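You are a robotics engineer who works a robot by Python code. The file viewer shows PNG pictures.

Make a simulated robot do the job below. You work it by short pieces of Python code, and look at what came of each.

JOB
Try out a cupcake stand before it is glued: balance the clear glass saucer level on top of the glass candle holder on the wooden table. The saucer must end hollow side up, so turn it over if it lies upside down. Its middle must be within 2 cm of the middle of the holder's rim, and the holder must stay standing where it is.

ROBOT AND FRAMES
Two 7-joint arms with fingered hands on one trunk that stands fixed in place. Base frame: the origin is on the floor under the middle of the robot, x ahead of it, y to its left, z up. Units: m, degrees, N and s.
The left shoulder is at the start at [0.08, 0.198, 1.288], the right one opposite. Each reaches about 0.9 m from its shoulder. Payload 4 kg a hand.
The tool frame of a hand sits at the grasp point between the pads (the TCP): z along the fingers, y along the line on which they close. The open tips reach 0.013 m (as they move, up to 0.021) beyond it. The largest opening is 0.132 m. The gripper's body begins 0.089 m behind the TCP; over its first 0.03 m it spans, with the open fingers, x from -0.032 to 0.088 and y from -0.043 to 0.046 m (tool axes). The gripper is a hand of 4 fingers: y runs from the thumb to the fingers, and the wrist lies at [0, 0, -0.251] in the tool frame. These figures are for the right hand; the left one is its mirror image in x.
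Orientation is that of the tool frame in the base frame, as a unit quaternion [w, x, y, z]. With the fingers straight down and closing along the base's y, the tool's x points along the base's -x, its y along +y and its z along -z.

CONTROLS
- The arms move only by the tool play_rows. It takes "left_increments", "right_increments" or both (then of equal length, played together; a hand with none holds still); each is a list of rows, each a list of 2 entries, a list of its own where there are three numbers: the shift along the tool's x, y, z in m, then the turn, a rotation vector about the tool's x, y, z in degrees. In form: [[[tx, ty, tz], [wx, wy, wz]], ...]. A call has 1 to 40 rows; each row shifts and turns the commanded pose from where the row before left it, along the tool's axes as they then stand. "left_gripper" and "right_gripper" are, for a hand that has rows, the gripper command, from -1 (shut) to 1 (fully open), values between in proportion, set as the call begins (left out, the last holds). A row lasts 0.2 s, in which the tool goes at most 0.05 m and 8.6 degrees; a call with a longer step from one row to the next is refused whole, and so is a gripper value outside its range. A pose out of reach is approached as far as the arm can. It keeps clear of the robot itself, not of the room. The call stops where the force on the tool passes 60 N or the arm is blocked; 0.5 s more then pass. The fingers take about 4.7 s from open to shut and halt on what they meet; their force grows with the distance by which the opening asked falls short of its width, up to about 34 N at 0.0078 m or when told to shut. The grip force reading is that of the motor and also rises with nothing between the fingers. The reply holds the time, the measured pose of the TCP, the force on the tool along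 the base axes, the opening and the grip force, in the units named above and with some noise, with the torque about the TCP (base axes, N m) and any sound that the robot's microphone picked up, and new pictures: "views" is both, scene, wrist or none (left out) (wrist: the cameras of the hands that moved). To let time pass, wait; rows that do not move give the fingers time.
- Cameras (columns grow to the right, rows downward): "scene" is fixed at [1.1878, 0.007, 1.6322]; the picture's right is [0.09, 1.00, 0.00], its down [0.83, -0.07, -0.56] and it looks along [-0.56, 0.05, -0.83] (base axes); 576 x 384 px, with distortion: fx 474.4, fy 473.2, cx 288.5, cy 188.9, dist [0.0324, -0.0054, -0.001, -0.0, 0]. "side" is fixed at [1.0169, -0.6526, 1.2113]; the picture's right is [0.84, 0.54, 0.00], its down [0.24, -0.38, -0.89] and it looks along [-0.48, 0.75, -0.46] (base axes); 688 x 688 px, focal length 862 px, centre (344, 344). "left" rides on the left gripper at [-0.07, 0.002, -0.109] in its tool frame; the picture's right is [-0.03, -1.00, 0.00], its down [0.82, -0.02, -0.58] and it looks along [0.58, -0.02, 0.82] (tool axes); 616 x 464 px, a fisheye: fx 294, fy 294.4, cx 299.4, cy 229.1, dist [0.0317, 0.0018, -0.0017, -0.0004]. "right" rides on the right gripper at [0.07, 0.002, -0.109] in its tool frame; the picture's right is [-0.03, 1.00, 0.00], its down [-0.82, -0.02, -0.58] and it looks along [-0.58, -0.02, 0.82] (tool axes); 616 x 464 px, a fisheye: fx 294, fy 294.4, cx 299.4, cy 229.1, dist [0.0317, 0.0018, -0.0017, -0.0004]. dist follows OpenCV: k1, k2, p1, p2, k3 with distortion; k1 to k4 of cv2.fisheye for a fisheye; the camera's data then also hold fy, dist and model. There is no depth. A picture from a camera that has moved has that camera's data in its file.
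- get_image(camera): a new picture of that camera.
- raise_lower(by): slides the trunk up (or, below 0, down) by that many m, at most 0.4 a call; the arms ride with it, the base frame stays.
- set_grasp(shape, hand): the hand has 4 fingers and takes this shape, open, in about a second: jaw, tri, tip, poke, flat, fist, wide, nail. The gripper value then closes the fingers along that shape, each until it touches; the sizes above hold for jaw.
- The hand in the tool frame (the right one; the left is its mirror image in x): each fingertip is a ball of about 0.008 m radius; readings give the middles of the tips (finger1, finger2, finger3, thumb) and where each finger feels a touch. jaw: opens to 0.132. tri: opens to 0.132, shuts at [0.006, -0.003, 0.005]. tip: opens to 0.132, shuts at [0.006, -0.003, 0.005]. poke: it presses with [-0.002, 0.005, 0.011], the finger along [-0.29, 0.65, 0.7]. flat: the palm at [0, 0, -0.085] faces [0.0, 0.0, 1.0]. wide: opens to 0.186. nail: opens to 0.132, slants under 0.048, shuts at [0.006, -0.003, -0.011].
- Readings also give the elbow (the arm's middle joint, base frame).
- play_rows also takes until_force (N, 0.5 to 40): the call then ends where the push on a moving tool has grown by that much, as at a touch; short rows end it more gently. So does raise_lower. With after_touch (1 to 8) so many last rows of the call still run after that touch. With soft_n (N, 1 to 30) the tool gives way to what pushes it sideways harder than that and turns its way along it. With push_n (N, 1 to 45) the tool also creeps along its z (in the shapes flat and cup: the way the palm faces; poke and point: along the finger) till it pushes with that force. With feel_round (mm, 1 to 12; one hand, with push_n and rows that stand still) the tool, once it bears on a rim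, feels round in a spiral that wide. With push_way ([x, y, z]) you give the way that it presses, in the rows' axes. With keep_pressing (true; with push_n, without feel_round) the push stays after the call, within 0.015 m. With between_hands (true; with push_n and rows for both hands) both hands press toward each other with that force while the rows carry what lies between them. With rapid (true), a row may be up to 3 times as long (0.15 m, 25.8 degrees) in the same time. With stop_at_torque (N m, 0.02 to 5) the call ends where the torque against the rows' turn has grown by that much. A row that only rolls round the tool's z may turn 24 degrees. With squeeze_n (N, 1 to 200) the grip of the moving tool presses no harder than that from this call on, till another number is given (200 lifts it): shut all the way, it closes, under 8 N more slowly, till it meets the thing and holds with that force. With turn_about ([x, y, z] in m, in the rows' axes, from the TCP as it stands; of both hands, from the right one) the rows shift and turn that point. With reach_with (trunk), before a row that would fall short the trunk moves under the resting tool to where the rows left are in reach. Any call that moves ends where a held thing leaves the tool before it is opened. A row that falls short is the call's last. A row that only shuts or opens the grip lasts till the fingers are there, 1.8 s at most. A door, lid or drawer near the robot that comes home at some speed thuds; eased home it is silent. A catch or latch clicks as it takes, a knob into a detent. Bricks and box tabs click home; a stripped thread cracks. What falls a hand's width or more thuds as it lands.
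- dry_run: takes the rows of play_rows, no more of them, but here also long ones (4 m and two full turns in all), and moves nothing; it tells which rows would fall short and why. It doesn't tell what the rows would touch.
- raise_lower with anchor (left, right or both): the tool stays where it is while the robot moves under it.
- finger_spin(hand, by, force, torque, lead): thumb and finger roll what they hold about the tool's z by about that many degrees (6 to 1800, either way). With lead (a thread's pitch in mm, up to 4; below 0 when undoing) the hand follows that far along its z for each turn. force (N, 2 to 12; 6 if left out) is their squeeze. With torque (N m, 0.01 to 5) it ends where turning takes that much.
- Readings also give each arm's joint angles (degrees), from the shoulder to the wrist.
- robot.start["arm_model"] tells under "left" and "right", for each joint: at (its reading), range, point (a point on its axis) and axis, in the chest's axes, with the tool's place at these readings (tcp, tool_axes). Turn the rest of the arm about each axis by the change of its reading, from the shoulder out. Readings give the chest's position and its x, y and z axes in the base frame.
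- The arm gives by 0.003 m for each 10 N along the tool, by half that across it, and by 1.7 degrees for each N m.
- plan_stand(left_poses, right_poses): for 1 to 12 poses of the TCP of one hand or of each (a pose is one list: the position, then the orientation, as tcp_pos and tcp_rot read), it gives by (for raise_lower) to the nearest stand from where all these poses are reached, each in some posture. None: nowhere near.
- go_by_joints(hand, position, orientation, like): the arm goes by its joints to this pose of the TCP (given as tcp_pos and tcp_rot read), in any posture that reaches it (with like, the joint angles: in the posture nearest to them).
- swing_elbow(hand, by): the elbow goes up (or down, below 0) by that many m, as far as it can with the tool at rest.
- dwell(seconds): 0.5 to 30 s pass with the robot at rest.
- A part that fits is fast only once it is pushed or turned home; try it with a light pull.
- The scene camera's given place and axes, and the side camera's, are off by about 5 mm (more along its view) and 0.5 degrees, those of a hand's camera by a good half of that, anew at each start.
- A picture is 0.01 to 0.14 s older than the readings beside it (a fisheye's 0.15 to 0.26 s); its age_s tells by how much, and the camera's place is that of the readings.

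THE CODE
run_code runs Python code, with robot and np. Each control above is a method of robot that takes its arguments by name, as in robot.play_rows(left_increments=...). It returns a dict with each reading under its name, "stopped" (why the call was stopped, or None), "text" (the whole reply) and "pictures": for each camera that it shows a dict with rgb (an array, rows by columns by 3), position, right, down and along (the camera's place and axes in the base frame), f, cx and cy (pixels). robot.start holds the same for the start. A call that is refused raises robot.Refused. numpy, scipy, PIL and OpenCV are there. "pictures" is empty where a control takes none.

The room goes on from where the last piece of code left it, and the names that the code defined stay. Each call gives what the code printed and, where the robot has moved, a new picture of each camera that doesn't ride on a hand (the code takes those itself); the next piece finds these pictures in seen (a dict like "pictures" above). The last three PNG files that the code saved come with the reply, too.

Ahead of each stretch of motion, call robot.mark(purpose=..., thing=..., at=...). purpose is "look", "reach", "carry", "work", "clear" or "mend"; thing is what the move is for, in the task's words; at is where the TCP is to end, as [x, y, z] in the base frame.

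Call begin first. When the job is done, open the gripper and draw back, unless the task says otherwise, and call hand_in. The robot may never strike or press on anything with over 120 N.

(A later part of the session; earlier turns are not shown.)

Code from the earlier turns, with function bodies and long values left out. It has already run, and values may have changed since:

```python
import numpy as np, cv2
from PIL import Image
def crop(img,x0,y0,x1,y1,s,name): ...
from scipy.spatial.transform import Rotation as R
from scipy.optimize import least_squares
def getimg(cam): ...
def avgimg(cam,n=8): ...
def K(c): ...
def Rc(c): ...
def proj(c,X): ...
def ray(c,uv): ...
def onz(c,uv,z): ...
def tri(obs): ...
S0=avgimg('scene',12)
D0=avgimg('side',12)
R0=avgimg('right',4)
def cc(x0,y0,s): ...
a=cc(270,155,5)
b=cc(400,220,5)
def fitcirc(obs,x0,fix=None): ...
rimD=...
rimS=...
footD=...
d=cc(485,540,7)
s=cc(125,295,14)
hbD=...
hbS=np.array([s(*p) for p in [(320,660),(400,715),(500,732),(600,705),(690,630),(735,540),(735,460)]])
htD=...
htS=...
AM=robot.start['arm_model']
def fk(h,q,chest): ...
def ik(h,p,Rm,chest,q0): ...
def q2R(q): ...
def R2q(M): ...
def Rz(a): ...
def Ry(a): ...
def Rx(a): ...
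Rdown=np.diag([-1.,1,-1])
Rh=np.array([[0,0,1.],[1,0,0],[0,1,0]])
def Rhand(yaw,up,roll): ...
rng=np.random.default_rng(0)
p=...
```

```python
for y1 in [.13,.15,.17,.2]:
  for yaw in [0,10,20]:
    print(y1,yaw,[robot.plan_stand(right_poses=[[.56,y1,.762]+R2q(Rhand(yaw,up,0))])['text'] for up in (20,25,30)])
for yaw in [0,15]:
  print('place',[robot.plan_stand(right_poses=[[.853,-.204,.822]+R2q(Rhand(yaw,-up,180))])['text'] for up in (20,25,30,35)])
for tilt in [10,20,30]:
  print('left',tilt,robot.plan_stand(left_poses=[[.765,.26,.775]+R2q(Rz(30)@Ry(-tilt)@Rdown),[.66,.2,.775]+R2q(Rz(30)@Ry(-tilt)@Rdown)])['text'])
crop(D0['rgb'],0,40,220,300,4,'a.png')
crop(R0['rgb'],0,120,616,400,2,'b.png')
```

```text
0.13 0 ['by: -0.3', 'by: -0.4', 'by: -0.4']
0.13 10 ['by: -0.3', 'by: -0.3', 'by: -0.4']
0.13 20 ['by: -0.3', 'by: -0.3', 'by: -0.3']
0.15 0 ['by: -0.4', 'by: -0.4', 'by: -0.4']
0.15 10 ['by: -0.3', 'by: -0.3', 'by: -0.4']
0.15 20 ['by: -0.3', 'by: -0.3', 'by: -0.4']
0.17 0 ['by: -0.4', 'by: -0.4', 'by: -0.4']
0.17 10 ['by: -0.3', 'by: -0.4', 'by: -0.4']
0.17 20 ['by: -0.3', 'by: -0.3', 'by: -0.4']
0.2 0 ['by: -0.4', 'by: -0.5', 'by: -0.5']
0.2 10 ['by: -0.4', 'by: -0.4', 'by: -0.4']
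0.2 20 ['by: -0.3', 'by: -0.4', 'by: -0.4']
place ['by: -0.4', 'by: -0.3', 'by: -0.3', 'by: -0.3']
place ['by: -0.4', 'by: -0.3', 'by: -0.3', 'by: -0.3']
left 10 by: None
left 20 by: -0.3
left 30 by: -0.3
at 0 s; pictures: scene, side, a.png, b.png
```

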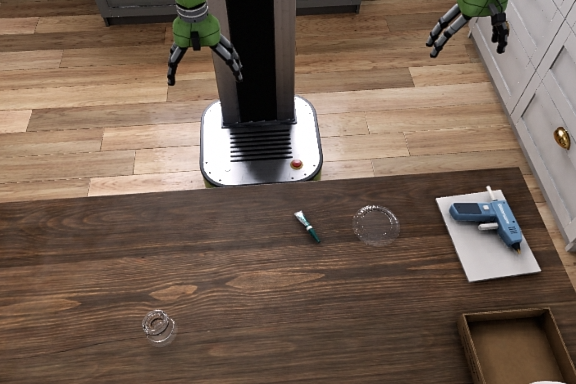

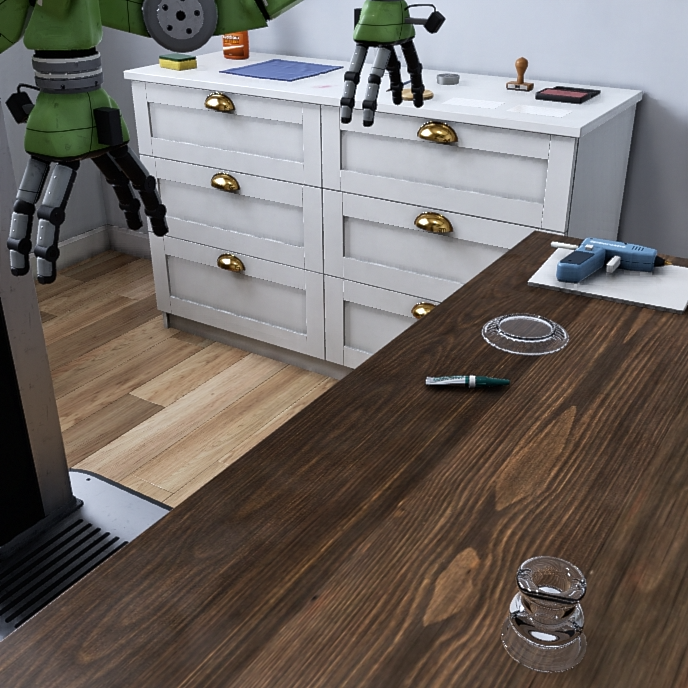

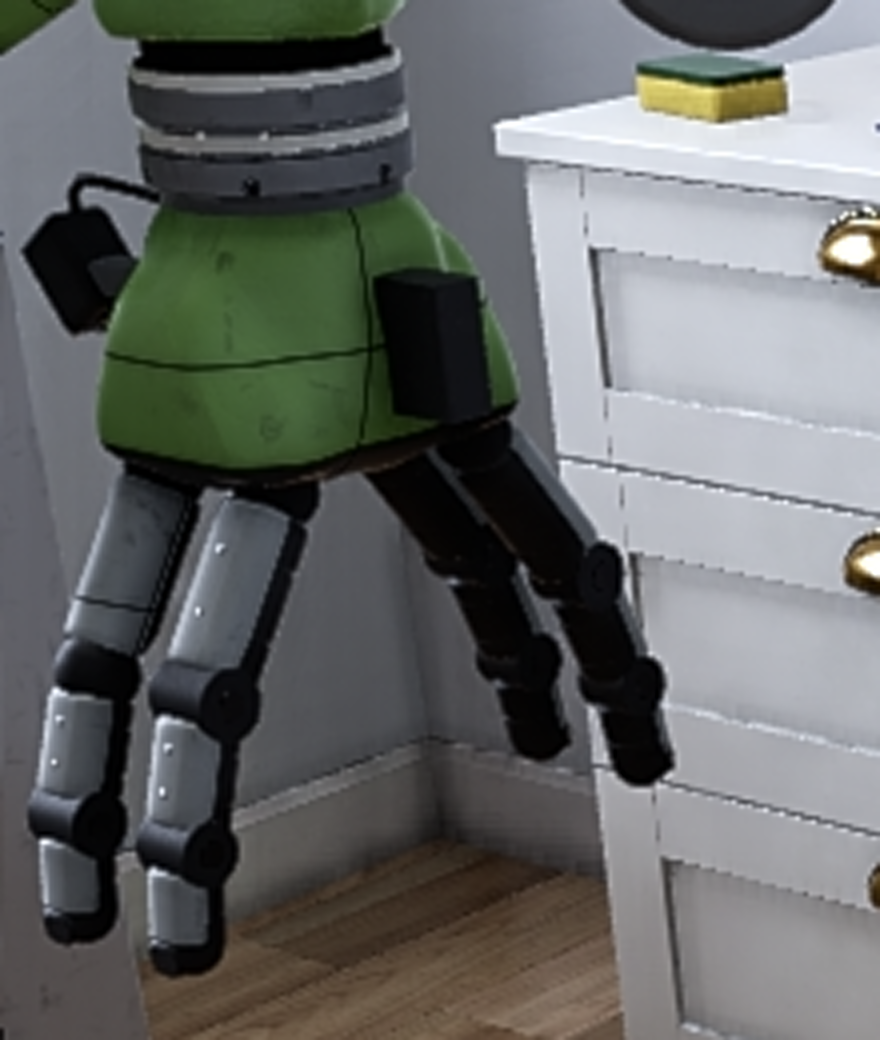

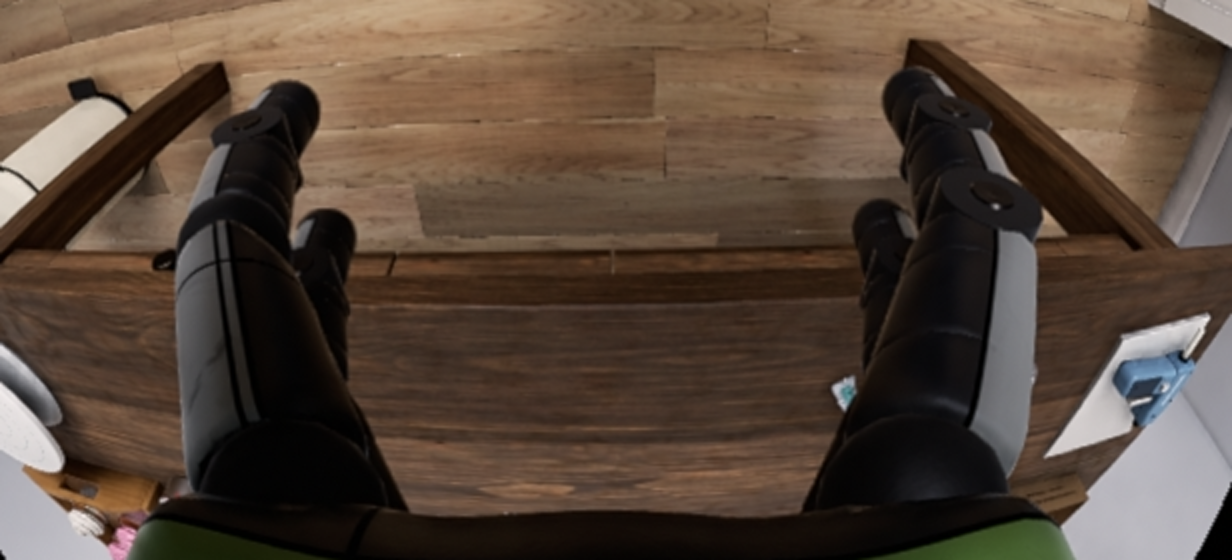

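```python
from scipy.spatial.transform import Slerp
last=robot.start
def pose(h,r=None):
    r=r or last
    return np.array(r[h+'_tcp_pos'],float),q2R(r[h+'_tcp_rot'])
def seg(A,B,n=None,v=.035,w=7.,ease=False):
    (p0,R0_),(p1,R1_)=A,B
    p0=np.array(p0,float);p1=np.array(p1,float)
    rv=R.from_matrix(R0_.T@R1_).as_rotvec()
    if n is None:
        k=1.5 if ease else 1
        n=int(max(1,np.ceil(k*np.linalg.norm(p1-p0)/v),np.ceil(k*np.degrees(np.linalg.norm(rv))/w)))
    out=[]
    for i in range(1,n+1):
        t=i/n
        if ease: t=t*t*(3-2*t)
        out.append((p0+(p1-p0)*t,R0_@R.from_rotvec(rv*t).as_matrix()))
    return out
def rows(A,path):
    out=[];p,M=A
    for p1,M1 in path:
        out.append([[float(x) for x in M.T@(np.array(p1)-p)],[float(x) for x in R.from_matrix(M.T@M1).as_rotvec(degrees=True)]])
        p,M=np.array(p1),M1
    return out
A=pose('left')
for tilt in [20,25,30,35]:
  for z in [.80,.84,.88]:
    B=(np.array([.765,.26,z]),Rz(30)@Ry(-tilt)@Rdown)
    w=B[0]-.251*B[1][:,2]
    r=robot.dry_run(left_increments=rows(A,seg(A,B)))
    print(tilt,z,np.linalg.norm(w-[.08,.198,1.288]).round(3),r['text'][:400])
e=cc(0,120,2)
print(onz(R0,[e(400,305),e(600,305),e(800,300)],.757))
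for uv in [e(600,275),e(600,251)]:
    v=ray(R0,uv)[0]; print(R0['position']+v*(.583-R0['position'][0])/v[0])
```

```text
20 0.8 0.661 left hand would fall short: row 4, 5, 6, 7, 8, 9, 10, 11, 12, 13, 14 (row 4: joint 6, 7 at its end (1 is at the shoulder); short by 0.019 m and 2.0 degrees; the last pose is in reach with the trunk moved by -0.05 m; with reach_with the robot looks for a place from which the rows are in reach)
left fingertips at the last pose, as now bent (base frame): [[0.743, 0.333, 0.801], [0.714, 0.316, 0.789],
20 0.84 0.647 left hand would fall short: row 4, 5, 6, 7, 8, 9, 10, 11, 12, 13, 14 (row 4: joint 6, 7 at its end (1 is at the shoulder); short by 0.018 m and 2.0 degrees; another posture of the arm reaches the last pose; with reach_with the robot looks for a place from which the rows are in reach)
left fingertips at the last pose, as now bent (base frame): [[0.743, 0.333, 0.842], [0.714, 0.316, 0.829], [0.788, 
20 0.88 0.635 left hand would fall short: row 4, 5, 6, 7, 8, 9, 10, 11, 12, 13, 14 (row 4: joint 6, 7 at its end (1 is at the shoulder); short by 0.018 m and 2.0 degrees; another posture of the arm reaches the last pose; with reach_with the robot looks for a place from which the rows are in reach)
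left fingertips at the last pose, as now bent (base frame): [[0.743, 0.333, 0.882], [0.714, 0.316, 0.869], [0.788, 
25 0.8 0.648 left hand would fall short: row 4, 5, 6, 7, 8, 9, 10, 11, 12, 13, 14 (row 4: joint 6, 7 at its end (1 is at the shoulder); short by 0.019 m and 2.0 degrees; another posture of the arm reaches the last pose; with reach_with the robot looks for a place from which the rows are in reach)
left fingertips at the last pose, as now bent (base frame): [[0.743, 0.333, 0.803], [0.715, 0.317, 0.788], [0.789, 
25 0.84 0.633 left hand would fall short: row 4, 5, 6, 7, 8, 9, 10, 11, 12, 13, 14 (row 4: joint 6, 7 at its end (1 is at the shoulder); short by 0.018 m and 2.0 degrees; another posture of the arm reaches the last pose; with reach_with the robot looks for a place from which the rows are in reach)
left fingertips at the last pose, as now bent (base frame): [[0.743, 0.333, 0.843], [0.715, 0.317, 0.828], [0.789, 
25 0.88 0.62 left hand would fall short: row 4, 5, 6, 7, 8, 9, 10, 11, 12, 13, 14 (row 4: joint 6, 7 at its end (1 is at the shoulder); short by 0.018 m and 2.0 degrees; another posture of the arm reaches the last pose; with reach_with the robot looks for a place from which the rows are in reach)
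left fingertips at the last pose, as now bent (base frame): [[0.743, 0.333, 0.883], [0.715, 0.317, 0.868], [0.789, 
30 0.8 0.637 left hand would fall short: row 4, 5, 6, 7, 8, 9, 10, 11, 12, 13, 14 (row 4: joint 6, 7 at its end (1 is at the shoulder); short by 0.018 m and 2.0 degrees; another posture of the arm reaches the last pose; with reach_with the robot looks for a place from which the rows are in reach)
left fingertips at the last pose, as now bent (base frame): [[0.743, 0.333, 0.805], [0.716, 0.317, 0.787], [0.79, 0
30 0.84 0.621 left hand would fall short: row 4, 5, 6, 7, 8, 9, 10, 11, 12, 13, 14 (row 4: joint 6, 7 at its end (1 is at the shoulder); short by 0.017 m and 2.0 degrees; another posture of the arm reaches the last pose; with reach_with the robot looks for a place from which the rows are in reach)
left fingertips at the last pose, as now bent (base frame): [[0.743, 0.332, 0.845], [0.716, 0.317, 0.827], [0.79, 0
30 0.88 0.607 left hand would fall short: row 4, 5, 6, 7, 8, 9, 10, 11, 12, 13, 14 (row 4: joint 6, 7 at its end (1 is at the shoulder); short by 0.017 m and 2.0 degrees; another posture of the arm reaches the last pose; with reach_with the robot looks for a place from which the rows are in reach)
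left fingertips at the last pose, as now bent (base frame): [[0.743, 0.333, 0.885], [0.716, 0.317, 0.867], [0.79, 0
35 0.8 0.628 left hand would fall short: row 4, 5, 6, 7, 8, 9, 10, 11, 12, 13, 14 (row 4: joint 6, 7 at its end (1 is at the shoulder); short by 0.018 m and 2.0 degrees; another posture of the arm reaches the last pose; with reach_with the robot looks for a place from which the rows are in reach)
left fingertips at the last pose, as now bent (base frame): [[0.743, 0.333, 0.807], [0.717, 0.318, 0.786], [0.791, 
35 0.84 0.611 left hand would fall short: row 4, 5, 6, 7, 8, 9, 10, 11, 12, 13, 14 (row 4: joint 6, 7 at its end (1 is at the shoulder); short by 0.017 m and 2.0 degrees; another posture of the arm reaches the last pose; with reach_with the robot looks for a place from which the rows are in reach)
left fingertips at the last pose, as now bent (base frame): [[0.742, 0.333, 0.846], [0.717, 0.318, 0.826], [0.791, 
35 0.88 0.596 left hand would fall short: row 4, 5, 6, 7, 8, 9, 10, 11, 12, 13, 14 (row 4: joint 6, 7 at its end (1 is at the shoulder); short by 0.017 m and 2.0 degrees; another posture of the arm reaches the last pose; with reach_with the robot looks for a place from which the rows are in reach)
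left fingertips at the last pose, as now bent (base frame): [[0.742, 0.333, 0.887], [0.717, 0.318, 0.866], [0.791, 
[[ 0.5566 -0.2416  0.757 ]
 [ 0.5574 -0.1118  0.757 ]
 [ 0.5592  0.0172  0.757 ]]
[ 0.583  -0.1123  0.6986]
[ 0.583  -0.1123  0.6704]
at 0 s; pictures: scene, side
```

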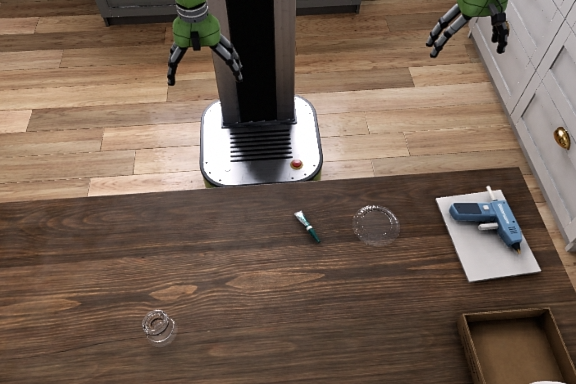

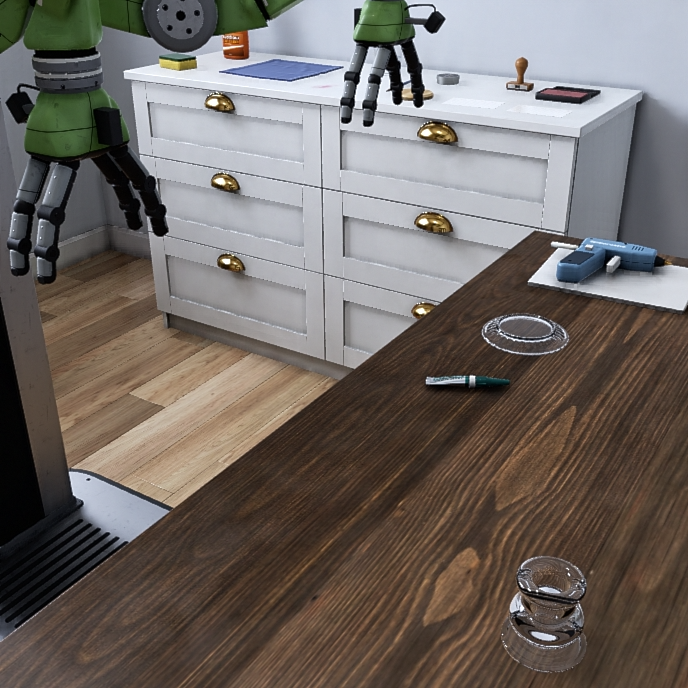

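```python
def simpath(h,path,q0,chest,every=1,show=True):
    q=np.array(q0,float)
    for i,(p,M) in enumerate(path):
        q,e=ik(h,np.array(p),M,chest,q)
        if show and (i%every==0 or i==len(path)-1): print(i,q.round(0),round(e,2),'elbow',fk(h,q,chest)[2][3].round(2),'wrist',fk(h,q,chest)[2][5].round(2))
    return q
ch0=np.array(last['chest position']); ch1=ch0-[0,0,.33]
A=pose('left')
for roll in [90,-90]:
    B=(np.array([.775,.27,.84]),Rz(30)@Ry(-30)@Rdown@Rz(roll))
    r=robot.dry_run(left_increments=rows(A,seg(A,B)))
    print(roll,r['text'][:600])
    q=simpath('left',seg(A,B),last['left_joint angles'],ch0,5)
    for dz in np.linspace(0,.33,6): q=simpath('left',[B],q,ch0-[0,0,dz],show=dz>.3)
    q=simpath('left',seg(B,(np.array([.655,.2,.775]),B[1])),q,ch1,10)
A=pose('right')
B=(np.array([.49,-.03,.85]),Rhand(0,-5,0))
r=robot.dry_run(right_increments=rows(A,seg(A,B))); print(r['text'])
q=simpath('right',seg(A,B),last['right_joint angles'],ch0,3)
for dz in np.linspace(0,.33,6): q=simpath('right',[B],q,ch0-[0,0,dz])
q=simpath('right',seg(B,(np.array([.56,.17,.762]),Rhand(0,30,0))),q,ch1,2)
```

```text
90 left hand would fall short: row 9, 10, 11, 12, 13, 14 (row 9: joint 7 at its end (1 is at the shoulder); short by 0.035 m and 5.0 degrees; another posture of the arm reaches the last pose; with reach_with the robot looks for a place from which the rows are in reach)
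left fingertips at the last pose, as now bent (base frame): [[0.841, 0.288, 0.873], [0.823, 0.319, 0.873], [0.712, 0.255, 0.799], [0.73, 0.223, 0.799]]
0 [ 39. -16.  74.  61. 108. 160. 155.] 0.0 elbow [0.17 0.27 1.07] wrist [0.39 0.45 1.19]
5 [ 19.   5.  40.  73. 122. 136. 172.] 0.0 elbow [0.23 0.25 1.03] wrist [0.5  0.34 1.14]
10 [  8.  42. -12.  80. 136. 111. 172.] 2.72 elbow [0.31 0.23 1.04] wrist [0.6  0.27 1.11]
13 [  5.  51. -12.  57. 151.  83. 172.] 4.33 elbow [0.34 0.22 1.08] wrist [0.65 0.25 1.07]
0 [  1.  74.  -5.  62. 118. 130. 155.] 0.0 elbow [0.41 0.2  0.89] wrist [0.67 0.21 1.06]
0 [ -1.  66.  -1.  70. 112. 139. 149.] 0.0 elbow [0.4  0.2  0.85] wrist [0.64 0.19 1.04]
4 [ -7.  37.  22.  86.  86. 164. 130.] 0.0 elbow [0.34 0.16 0.77] wrist [0.55 0.14 0.99]
-90 left hand would fall short: row 3, 4, 5, 6, 7, 8, 9, 10, 11, 12, 13, 14, 15, 16, 17, 18 (row 3: joint 6, 7 at its end (1 is at the shoulder); short by 0.023 m and 6.0 degrees; another posture of the arm reaches the last pose; with reach_with the robot looks for a place from which the rows are in reach)
left fingertips at the last pose, as now bent (base frame): [[0.712, 0.254, 0.799], [0.73, 0.223, 0.799], [0.841, 0.287, 0.873], [0.823, 0.319, 0.873]]
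0 [ 42. -16.  75.  59. 108. 164. 161.] 0.0 elbow [0.17 0.28 1.07] wrist [0.38 0.47 1.19]
5 [ 37.   9.  36.  77. 117. 164. 172.] 11.77 elbow [0.22 0.3  1.03] wrist [0.44 0.47 1.16]
10 [ 34.  44. -12.  83. 124. 164. 172.] 26.88 elbow [0.28 0.33 1.04] wrist [0.52 0.49 1.14]
15 [ 35.  54. -12.  59. 140. 164. 172.] 42.52 elbow [0.31 0.36 1.09] wrist [0.56 0.53 1.11]
17 [ 41.  57. -12.  37. 162. 164. 172.] 48.73 elbow [0.29 0.39 1.1 ] wrist [0.52 0.58 1.02]
0 [ 38.  96. -12.   2. 164. 164. 172.] 46.84 elbow [0.35 0.41 1.  ] wrist [0.58 0.59 0.94]
0 [ 38.  98. -17.   2. 164. 164. 172.] 46.26 elbow [0.35 0.41 0.99] wrist [0.58 0.59 0.92]
4 [ 37.  96. -26.   2. 164. 164. 172.] 44.96 elbow [0.35 0.4  0.95] wrist [0.57 0.57 0.83]
right hand would fall short: row 9, 10, 14, 15, 16, 17 (row 9: joint 4, 5 at its end (1 is at the shoulder); short by 0.005 m and 4.0 degrees; another posture of the arm reaches the last pose; with reach_with the robot looks for a place from which the rows are in reach)
right fingertips at the last pose, as now bent (base frame): [[0.501, -0.012, 0.925], [0.501, -0.048, 0.925], [0.488, -0.048, 0.777], [0.488, -0.012, 0.777]]
0 [-15. -38.  69.  91. 113. 160.  41.] 0.0 elbow [ 0.09 -0.19  1.03] wrist [ 0.36 -0.12  1.16]
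3 [-12. -30.  41. 115. 140. 133.  74.] 0.0 elbow [ 0.06 -0.2   0.98] wrist [ 0.33 -0.14  1.13]
6 [-12. -32.  25. 125. 161.  98. 105.] 0.0 elbow [ 0.01 -0.21  0.97] wrist [ 0.29 -0.15  1.09]
9 [-20. -20. -12. 140. 164.  64. 138.] 0.29 elbow [-0.03 -0.24  0.97] wrist [ 0.25 -0.13  1.03]
12 [-24. -22. -12. 129. 158.  34. 172.] 1.42 elbow [-0.03 -0.25  0.97] wrist [ 0.25 -0.12  0.97]
15 [-21. -18. -12. 124. 164.  28. 172.] 7.3 elbow [-0.02 -0.23  0.96] wrist [ 0.27 -0.12  0.95]
16 [-20. -17. -12. 123. 164.  28. 172.] 9.57 elbow [-0.01 -0.23  0.96] wrist [ 0.28 -0.12  0.95]
0 [-20. -17. -12. 123. 164.  28. 172.] 9.57 elbow [-0.01 -0.23  0.96] wrist [ 0.28 -0.12  0.95]
0 [-21. -17. -12. 132. 164.  33. 172.] 8.3 elbow [-0.01 -0.23  0.9 ] wrist [ 0.27 -0.12  0.93]
0 [-20. -17. -12. 140. 164.  38. 172.] 7.29 elbow [-0.01 -0.23  0.83] wrist [ 0.27 -0.13  0.91]
0 [-39.  -4.  -6. 147. 121.  86. 172.] 6.0 elbow [ 0.08 -0.2   0.75] wrist [ 0.26 -0.05  0.95]
0 [-44.  -1.  -1. 147. 110.  92. 172.] 3.33 elbow [ 0.1  -0.18  0.69] wrist [ 0.25 -0.04  0.92]
0 [-46.   2.   3. 147. 106.  92. 172.] 0.55 elbow [ 0.12 -0.16  0.63] wrist [ 0.24 -0.03  0.88]
0 [-48.   9.  -5. 147. 105.  90. 172.] 2.61 elbow [ 0.13 -0.14  0.63] wrist [ 0.25 -0.01  0.87]
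2 [-49.  15. -12. 142. 109.  82. 172.] 6.86 elbow [ 0.14 -0.13  0.63] wrist [0.27 0.02 0.86]
4 [-32.   4. -12. 127. 164.  18. 172.] 10.57 elbow [ 0.1  -0.18  0.62] wrist [ 0.34 -0.03  0.74]
6 [-35.  11. -12. 113. 164.   3. 172.] 12.34 elbow [ 0.13 -0.16  0.62] wrist [0.38 0.01 0.7 ]
at 0 s; pictures: scene, side
```

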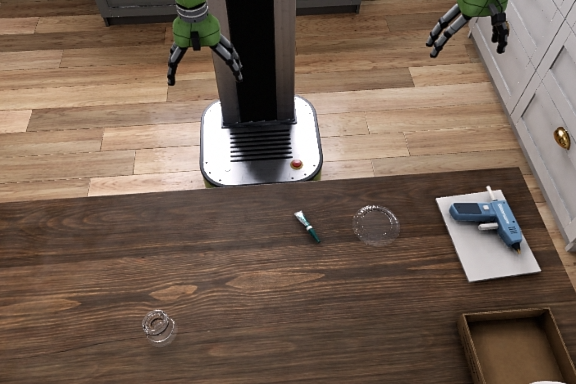

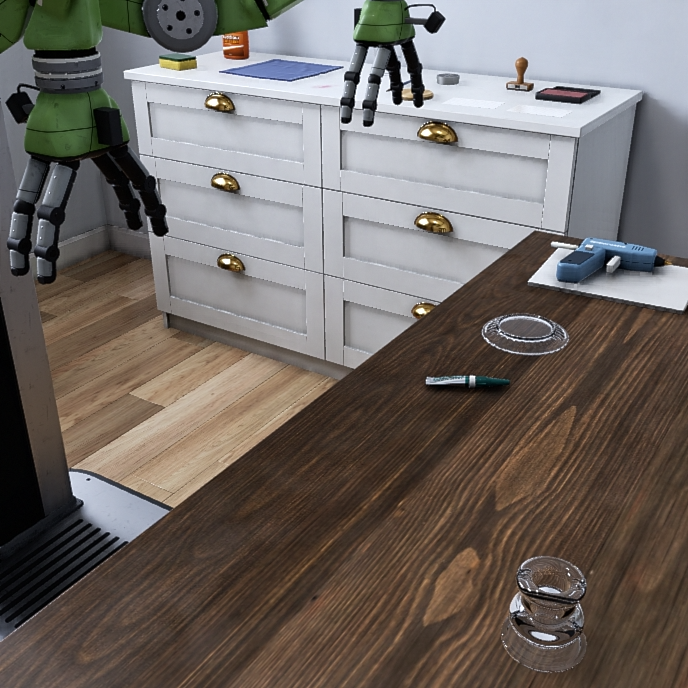

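```python
from scipy.interpolate import PchipInterpolator
def spl(keys,n,ts=None):
    keys=np.array(keys,float); ts=np.linspace(0,1,len(keys)) if ts is None else np.array(ts)
    f=PchipInterpolator(ts,keys)
    return [(f(t)[:3],Rhand(*f(t)[3:])) for t in np.arange(1,n+1)/n]
print(np.abs(Rhand(0,-90,-90)-Rdown).max())
# left
A=pose('left')
pl=spl([[*A[0],0,-90,-90],[.56,.37,.92,15,-70,0],[.76,.262,.83,30,-55,90]],26)
pl2=seg(pl[-1],([.76,.262,.778],pl[-1][1]))+seg(([.76,.262,.778],pl[-1][1]),([.645,.196,.778],pl[-1][1]))
print(robot.dry_run(left_increments=rows(A,pl+pl2))['text'])
simpath('left',pl+pl2,last['left_joint angles'],ch0,4)
A=pose('right')
for dz in [.25,.30,.35]:
    p1=spl([[*A[0],0,-90,-90],[.43,-.0,.5*(.913+.73+dz)-.03,-8,-35,-135],[.51,.17,.735+dz,0,30,-180]],12)+[(np.array([.56,.17,.762+dz]),Rhand(0,30,-180))]
    for rl in [0,-360]:
        p2=spl([[.56,.17,.762+dz,0,30,-180],[.56,.15,.84+dz,-3,22,-180],[.62,-.0,.93+dz,-18,-8,(rl-180)/2],[.78,-.16,.90+dz,-20,-28,rl],[.857,-.19,.82+dz,-20,-30,rl]],24)
        print(dz,rl,robot.dry_run(right_increments=rows(A,p1+p2))['text'][:330])
```

```text
2.220446049250313e-16
every row is in reach
left fingertips at the last pose, as now bent (base frame): [[0.671, 0.125, 0.764], [0.697, 0.14, 0.784], [0.623, 0.268, 0.784], [0.597, 0.254, 0.763]]
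0 [ 43. -18.  79.  58. 109. 162. 150.] 0.0 elbow [0.16 0.27 1.08] wrist [0.37 0.47 1.19]
4 [ 36. -14.  69.  66. 122. 151. 144.] 0.0 elbow [0.18 0.27 1.06] wrist [0.4  0.43 1.19]
8 [ 28.  -9.  61.  70. 133. 137. 140.] 0.0 elbow [0.19 0.26 1.05] wrist [0.44 0.39 1.17]
12 [ 21.  -4.  55.  69. 140. 123. 133.] 0.0 elbow [0.21 0.25 1.04] wrist [0.48 0.35 1.16]
16 [ 13.   2.  48.  64. 143. 108. 124.] 0.0 elbow [0.23 0.23 1.04] wrist [0.52 0.3  1.13]
20 [  6.  12.  39.  54. 144.  92. 115.] 0.0 elbow [0.27 0.22 1.05] wrist [0.57 0.25 1.09]
24 [  0.  28.  26.  39. 142.  75. 108.] 0.0 elbow [0.31 0.2  1.07] wrist [0.62 0.2  1.05]
28 [ -3.  29.  18.  38. 140.  65. 113.] 0.0 elbow [0.31 0.19 1.05] wrist [0.61 0.17 0.98]
31 [-10.   5.  31.  58. 134.  79. 112.] 0.0 elbow [0.22 0.18 1.  ] wrist [0.52 0.12 0.98]
0.25 0 right hand would fall short: row 31, 32, 33, 34, 35, 36, 37 (row 31: joint 7 at its end (1 is at the shoulder); short by 0.006 m and 1.0 degrees; another posture of the arm reaches the last pose; with reach_with the robot looks for a place from which the rows are in reach)
right fingertips at the last pose, as now bent (base fra
0.25 -360 every row is in reach
right fingertips at the last pose, as now bent (base frame): [[0.901, -0.188, 1.133], [0.889, -0.221, 1.133], [0.82, -0.196, 1.005], [0.832, -0.162, 1.005]]
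0.3 0 right hand would fall short: row 33, 34, 35, 36, 37 (row 33: joint 7 at its end (1 is at the shoulder); short by 0.004 m and 0.0 degrees; another posture of the arm reaches the last pose; with reach_with the robot looks for a place from which the rows are in reach)
right fingertips at the last pose, as now bent (base frame): [[0
0.3 -360 every row is in reach
right fingertips at the last pose, as now bent (base frame): [[0.901, -0.188, 1.183], [0.889, -0.222, 1.183], [0.819, -0.196, 1.055], [0.832, -0.162, 1.055]]
0.35 0 right hand would fall short: row 35, 36, 37 (row 35: joint 7 at its end (1 is at the shoulder); short by 0.01 m and 0.0 degrees; another posture of the arm reaches the last pose; with reach_with the robot looks for a place from which the rows are in reach)
right fingertips at the last pose, as now bent (base frame): [[0.901, -0.
0.35 -360 every row is in reach
right fingertips at the last pose, as now bent (base frame): [[0.901, -0.188, 1.233], [0.889, -0.222, 1.233], [0.819, -0.196, 1.105], [0.832, -0.162, 1.105]]
at 0 s; pictures: scene, side
```

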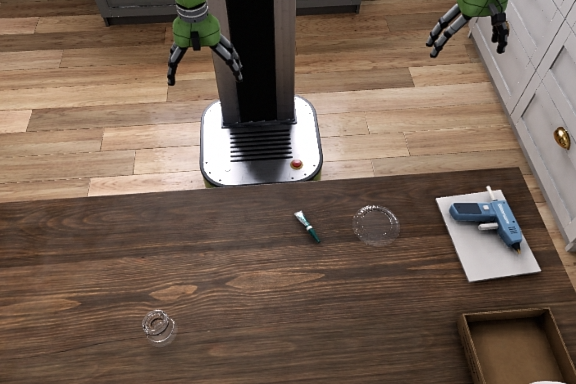

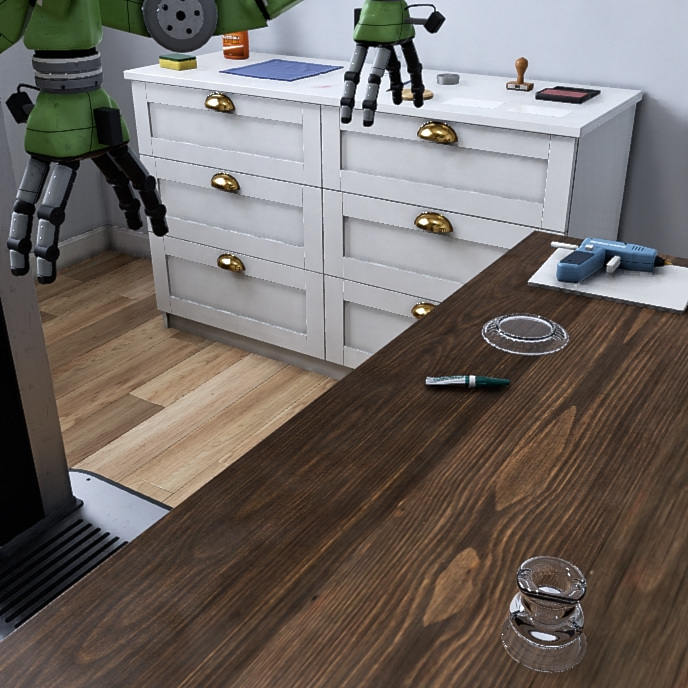

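```python
def g(w): return float(-1+2*w/.132)
def play(h,path,grip=None,**kw):
    global last
    a={h+'_increments':rows(pose(h),path)}
    if grip is not None: a[h+'_gripper']=grip
    last=robot.play_rows(**a,**kw); return last
def show(h,r=None):
    r=r or last
    print('t',r['t'],'stopped',r['stopped'])
    for k in r:
        if k.startswith(h) or k in('chest position','sound','sounds'): print(' ',k,r[k])
C0=np.array([.707,.231]); u=np.array([np.cos(np.radians(30)),np.sin(np.radians(30))])
T0=C0+.071*u
A=pose('left')
pl=spl([[*A[0],0,-90,-90],[.58,.365,.915,15,-71,0],[T0[0],T0[1],.815,30,-55,90]],26)
print(robot.dry_run(left_increments=rows(A,pl))['text'])
robot.mark(purpose='reach',thing='clear glass saucer',at=[float(T0[0]),float(T0[1]),.785])
r=play('left',pl,g(.04),views='wrist'); show('left')
L1=avgimg('left',3)
Image.fromarray(cv2.resize(L1['rgb'],None,fx=2,fy=2,interpolation=cv2.INTER_CUBIC)).save('a.png')
```

```text
every row is in reach
left fingertips at the last pose, as now bent (base frame): [[0.794, 0.196, 0.801], [0.82, 0.211, 0.821], [0.746, 0.339, 0.821], [0.72, 0.324, 0.801]]
t 5.7 stopped None
  left_tcp_pos [0.7693, 0.2657, 0.8141]
  left_tcp_rot [-0.079, 0.921, 0.246, 0.291]
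  left_force [-0.3, -0.2, -0.1]
  left_ft_torque [-0.01, 0.02, 0.01]
  left_grip_width 0.0393
  left_gripper_force 0.1
  left_shape jaw
  left_fingertips [[-0.0175, 0.0283, 0.0052], [0.0185, 0.0282, 0.005], [0.018, -0.0282, 0.0055], [-0.0184, -0.0277, 0.0061]]
  left_joint angles [-0.5, 38.4, 15.5, 30.7, 141.5, 64.8, 110.3]
  left_elbow [0.3407, 0.1932, 1.0877]
  left joints allow a turn about the tool's z of [290.0, -60.0]
  chest position [0.0035, 0.0, 1.2888]
at 6 s; pictures: scene, side, a.png
```

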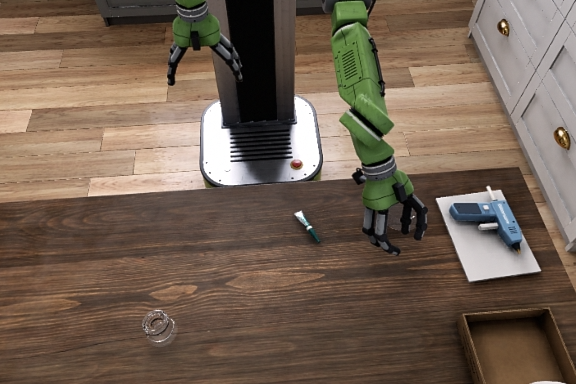

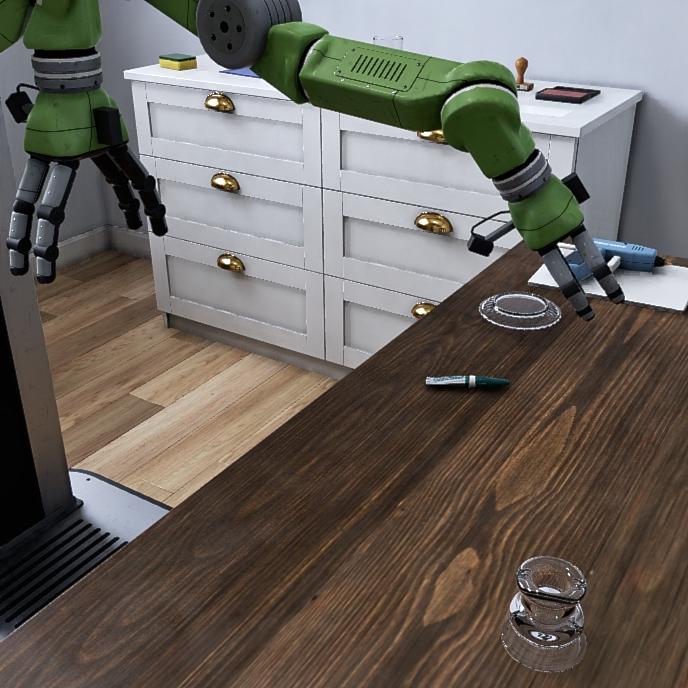

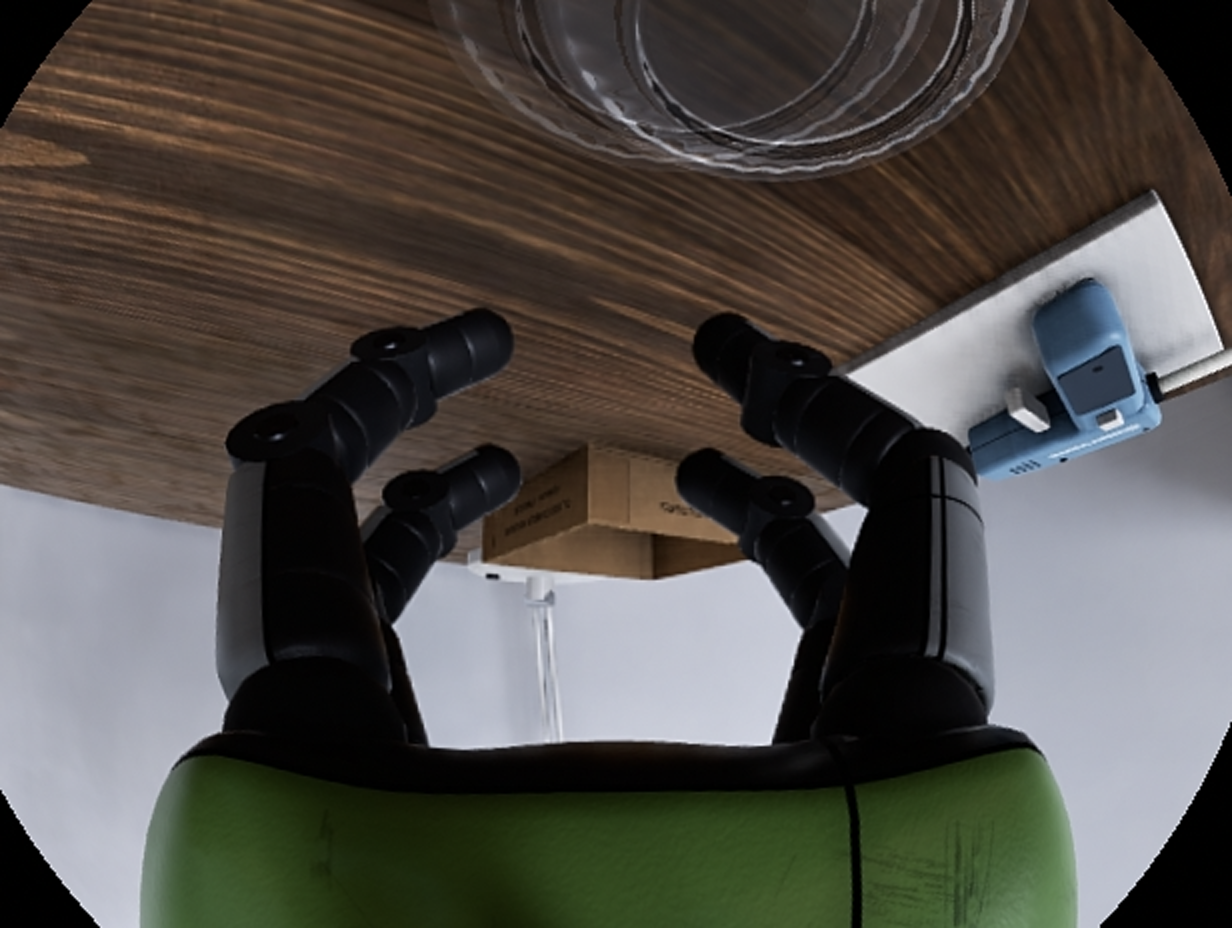

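```python
print(last['text'])
S1=avgimg('scene',4); D1=avgimg('side',4); L1=avgimg('left',3)
crop(D1['rgb'],465,270,580,345,10,'a.png')
crop(S1['rgb'],340,170,450,265,10,'b.png')
df=np.abs(D1['rgb'].astype(int)-D0['rgb']).sum(2); df2=np.abs(S1['rgb'].astype(int)-S0['rgb']).sum(2)
im=np.zeros((688,688+576),np.uint8); im[:,:688]=np.clip(df*2,0,255); im[:384,688:]=np.clip(df2*2,0,255)
Image.fromarray(im).save('c.png')
l=cc(0,0,2)
rimL=np.array([l(*p) for p in [(430,5),(460,60),(520,112),(600,152),(690,176),(780,181),(870,163),(950,120),(1005,62),(1028,5)]])
for z in [.753,.756,.759]: print(fitcirc([(L1,rimL)],[.7,.24,.76,.055],{2:z}))
```

```text
t: 5.7
left_tcp_pos: [0.7693, 0.2657, 0.8141]
left_tcp_rot: [-0.079, 0.921, 0.246, 0.291]
left_force: [-0.3, -0.2, -0.1]
left_ft_torque: [-0.01, 0.02, 0.01]
left_grip_width: 0.0393
left_gripper_force: 0.1
left_shape: jaw
left_fingertips: [[-0.0175, 0.0283, 0.0052], [0.0185, 0.0282, 0.005], [0.018, -0.0282, 0.0055], [-0.0184, -0.0277, 0.0061]]
left_joint angles: [-0.5, 38.4, 15.5, 30.7, 141.5, 64.8, 110.3]
left_elbow: [0.3407, 0.1932, 1.0877]
right_tcp_pos: [0.3733, -0.1072, 0.9129]
right_tcp_rot: [-0.001, 0.0, 1.0, 0.0]
right_force: [0.9, -0.3, 0.1]
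right_ft_torque: [-0.03, 0.03, 0.01]
right_grip_width: 0.132
right_gripper_force: 0.1
right_shape: jaw
right_fingertips: [[0.0181, 0.0733, 0.0049], [-0.018, 0.074, 0.0054], [-0.0183, -0.0743, 0.0042], [0.0184, -0.0734, 0.005]]
right_joint angles: [-17.4, -42.4, 80.4, 80.1, 105.8, 163.9, 33.2]
right_elbow: [0.0989, -0.1935, 1.0541]
left joints allow a turn about the tool's z of: [290.0, -60.0]
trunk travel left (down, up): [-0.697, 0.143]
chest position: [0.0035, 0.0, 1.2888]
chest axes: [[1.0, 0.0001, -0.0028], [-0.0001, 1.0, 0.0001], [0.0028, -0.0001, 1.0]]
(array([0.6897, 0.2495, 0.753 , 0.0595]), np.float64(0.0023))
(array([0.6891, 0.2483, 0.756 , 0.0579]), np.float64(0.0023))
(array([0.6884, 0.247 , 0.759 , 0.0563]), np.float64(0.0022))
at 6 s; pictures: a.png, b.png, c.png
```

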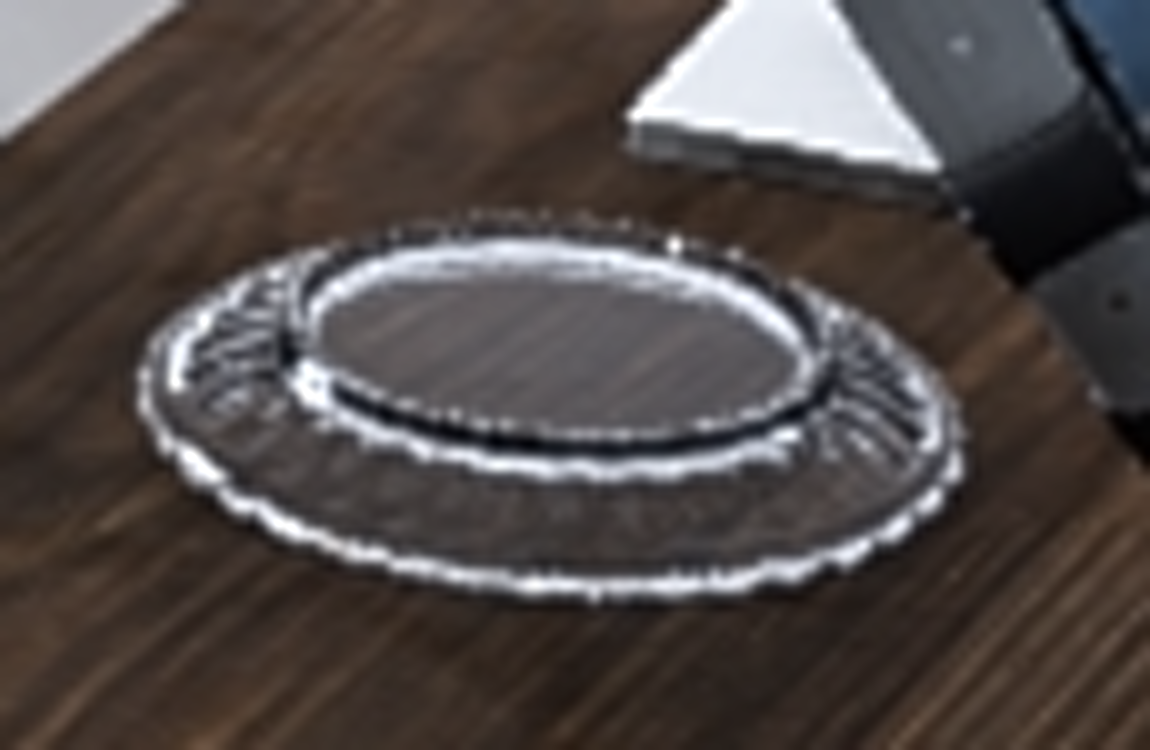

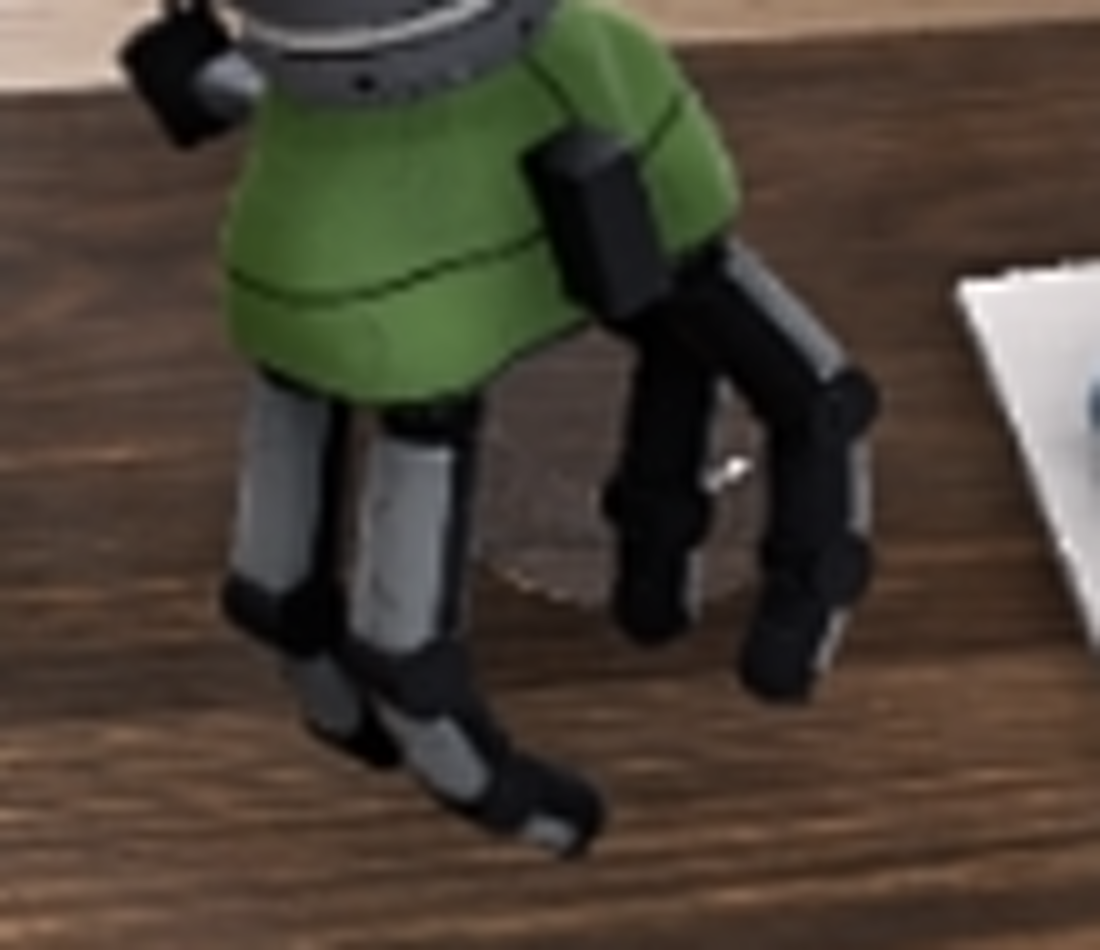

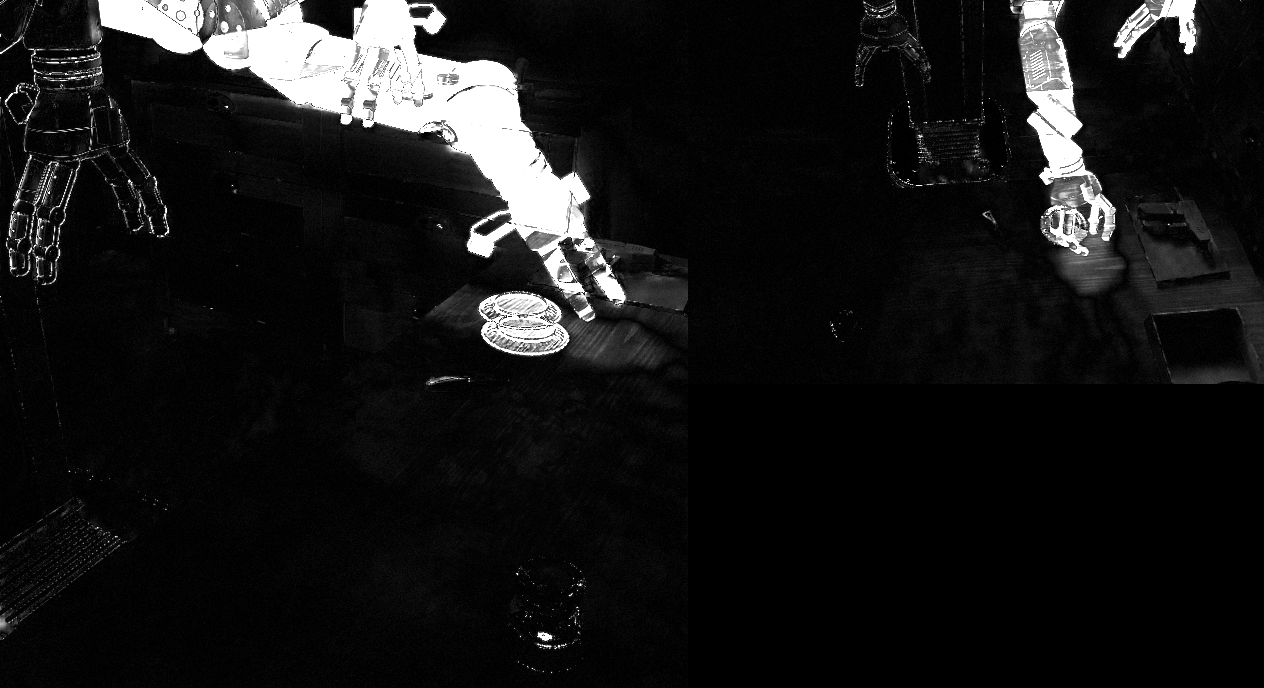

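```python
d=cc(465,270,10)
rimD1=np.array([d(*p) for p in [(135,390),(160,455),(220,505),(300,548),(420,583),(540,602),(660,603),(780,588),(880,552),(945,500),(966,450),(945,390),(160,325),(210,285)]])
print('side',fitcirc([(D1,rimD1)],[.7,.24,.76,.055],{2:.759}))
print('side+left',fitcirc([(D1,rimD1),(L1,rimL)],[.7,.24,.76,.055]))
print({a:b for a,b in L1.items() if a!='rgb'})
def circ(c,r,n=72,M=np.eye(3)):
    t=np.linspace(0,2*np.pi,n); return np.array(c)+np.c_[r*np.cos(t),r*np.sin(t),0*t]@M.T
def overlay(c,box,s,items,name):
    x0,y0,x1,y1=box
    im=cv2.resize(c['rgb'][y0:y1,x0:x1],None,fx=s,fy=s,interpolation=cv2.INTER_CUBIC).copy()
    for X,col,rad in items:
        for uv in proj(c,X):
            p=((uv-[x0,y0]+.5)*s-.5)
            if np.all(np.abs(p)<1e4): cv2.circle(im,(int(round(p[0])),int(round(p[1]))),rad,col,-1)
    Image.fromarray(im).save(name)
def tips(h,r=None):
    r=r or last; p,M=pose(h,r); return p+np.array(r[h+'_fingertips'])@M.T
p,_=fitcirc([(D1,rimD1)],[.7,.24,.76,.055],{2:.759})
its=[(circ(p[:3],p[3]),(255,0,0),2),(tips('left'),(0,255,0),4),(np.array([[.6542,.3733,.7634],[.8504,.3869,.7648],[.645,.520,.764]]),(0,255,255),4)]
overlay(L1,(0,0,616,464),2,its,'a.png')
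overlay(D1,(460,200,660,350),6,its,'b.png')
overlay(S1,(340,170,450,265),10,its,'c.png')
```

```text
side (array([0.6776, 0.2868, 0.759 , 0.0519]), np.float64(0.002))
side+left (array([0.6898, 0.2446, 0.7766, 0.0461]), np.float64(0.0089))
{'position': array([0.6657, 0.2045, 0.8631]), 'right': array([-0.5183,  0.8551, -0.0126]), 'down': array([0.2823, 0.1851, 0.9413]), 'along': array([ 0.8072,  0.4843, -0.3374]), 'f': 294.0, 'cx': 299.4, 'cy': 229.1, 'fy': 294.4, 'dist': array([ 0.0317,  0.0018, -0.0017, -0.0004]), 'model': 'fisheye', 'age_s': 0.253}
at 6 s; pictures: a.png, b.png, c.png
```

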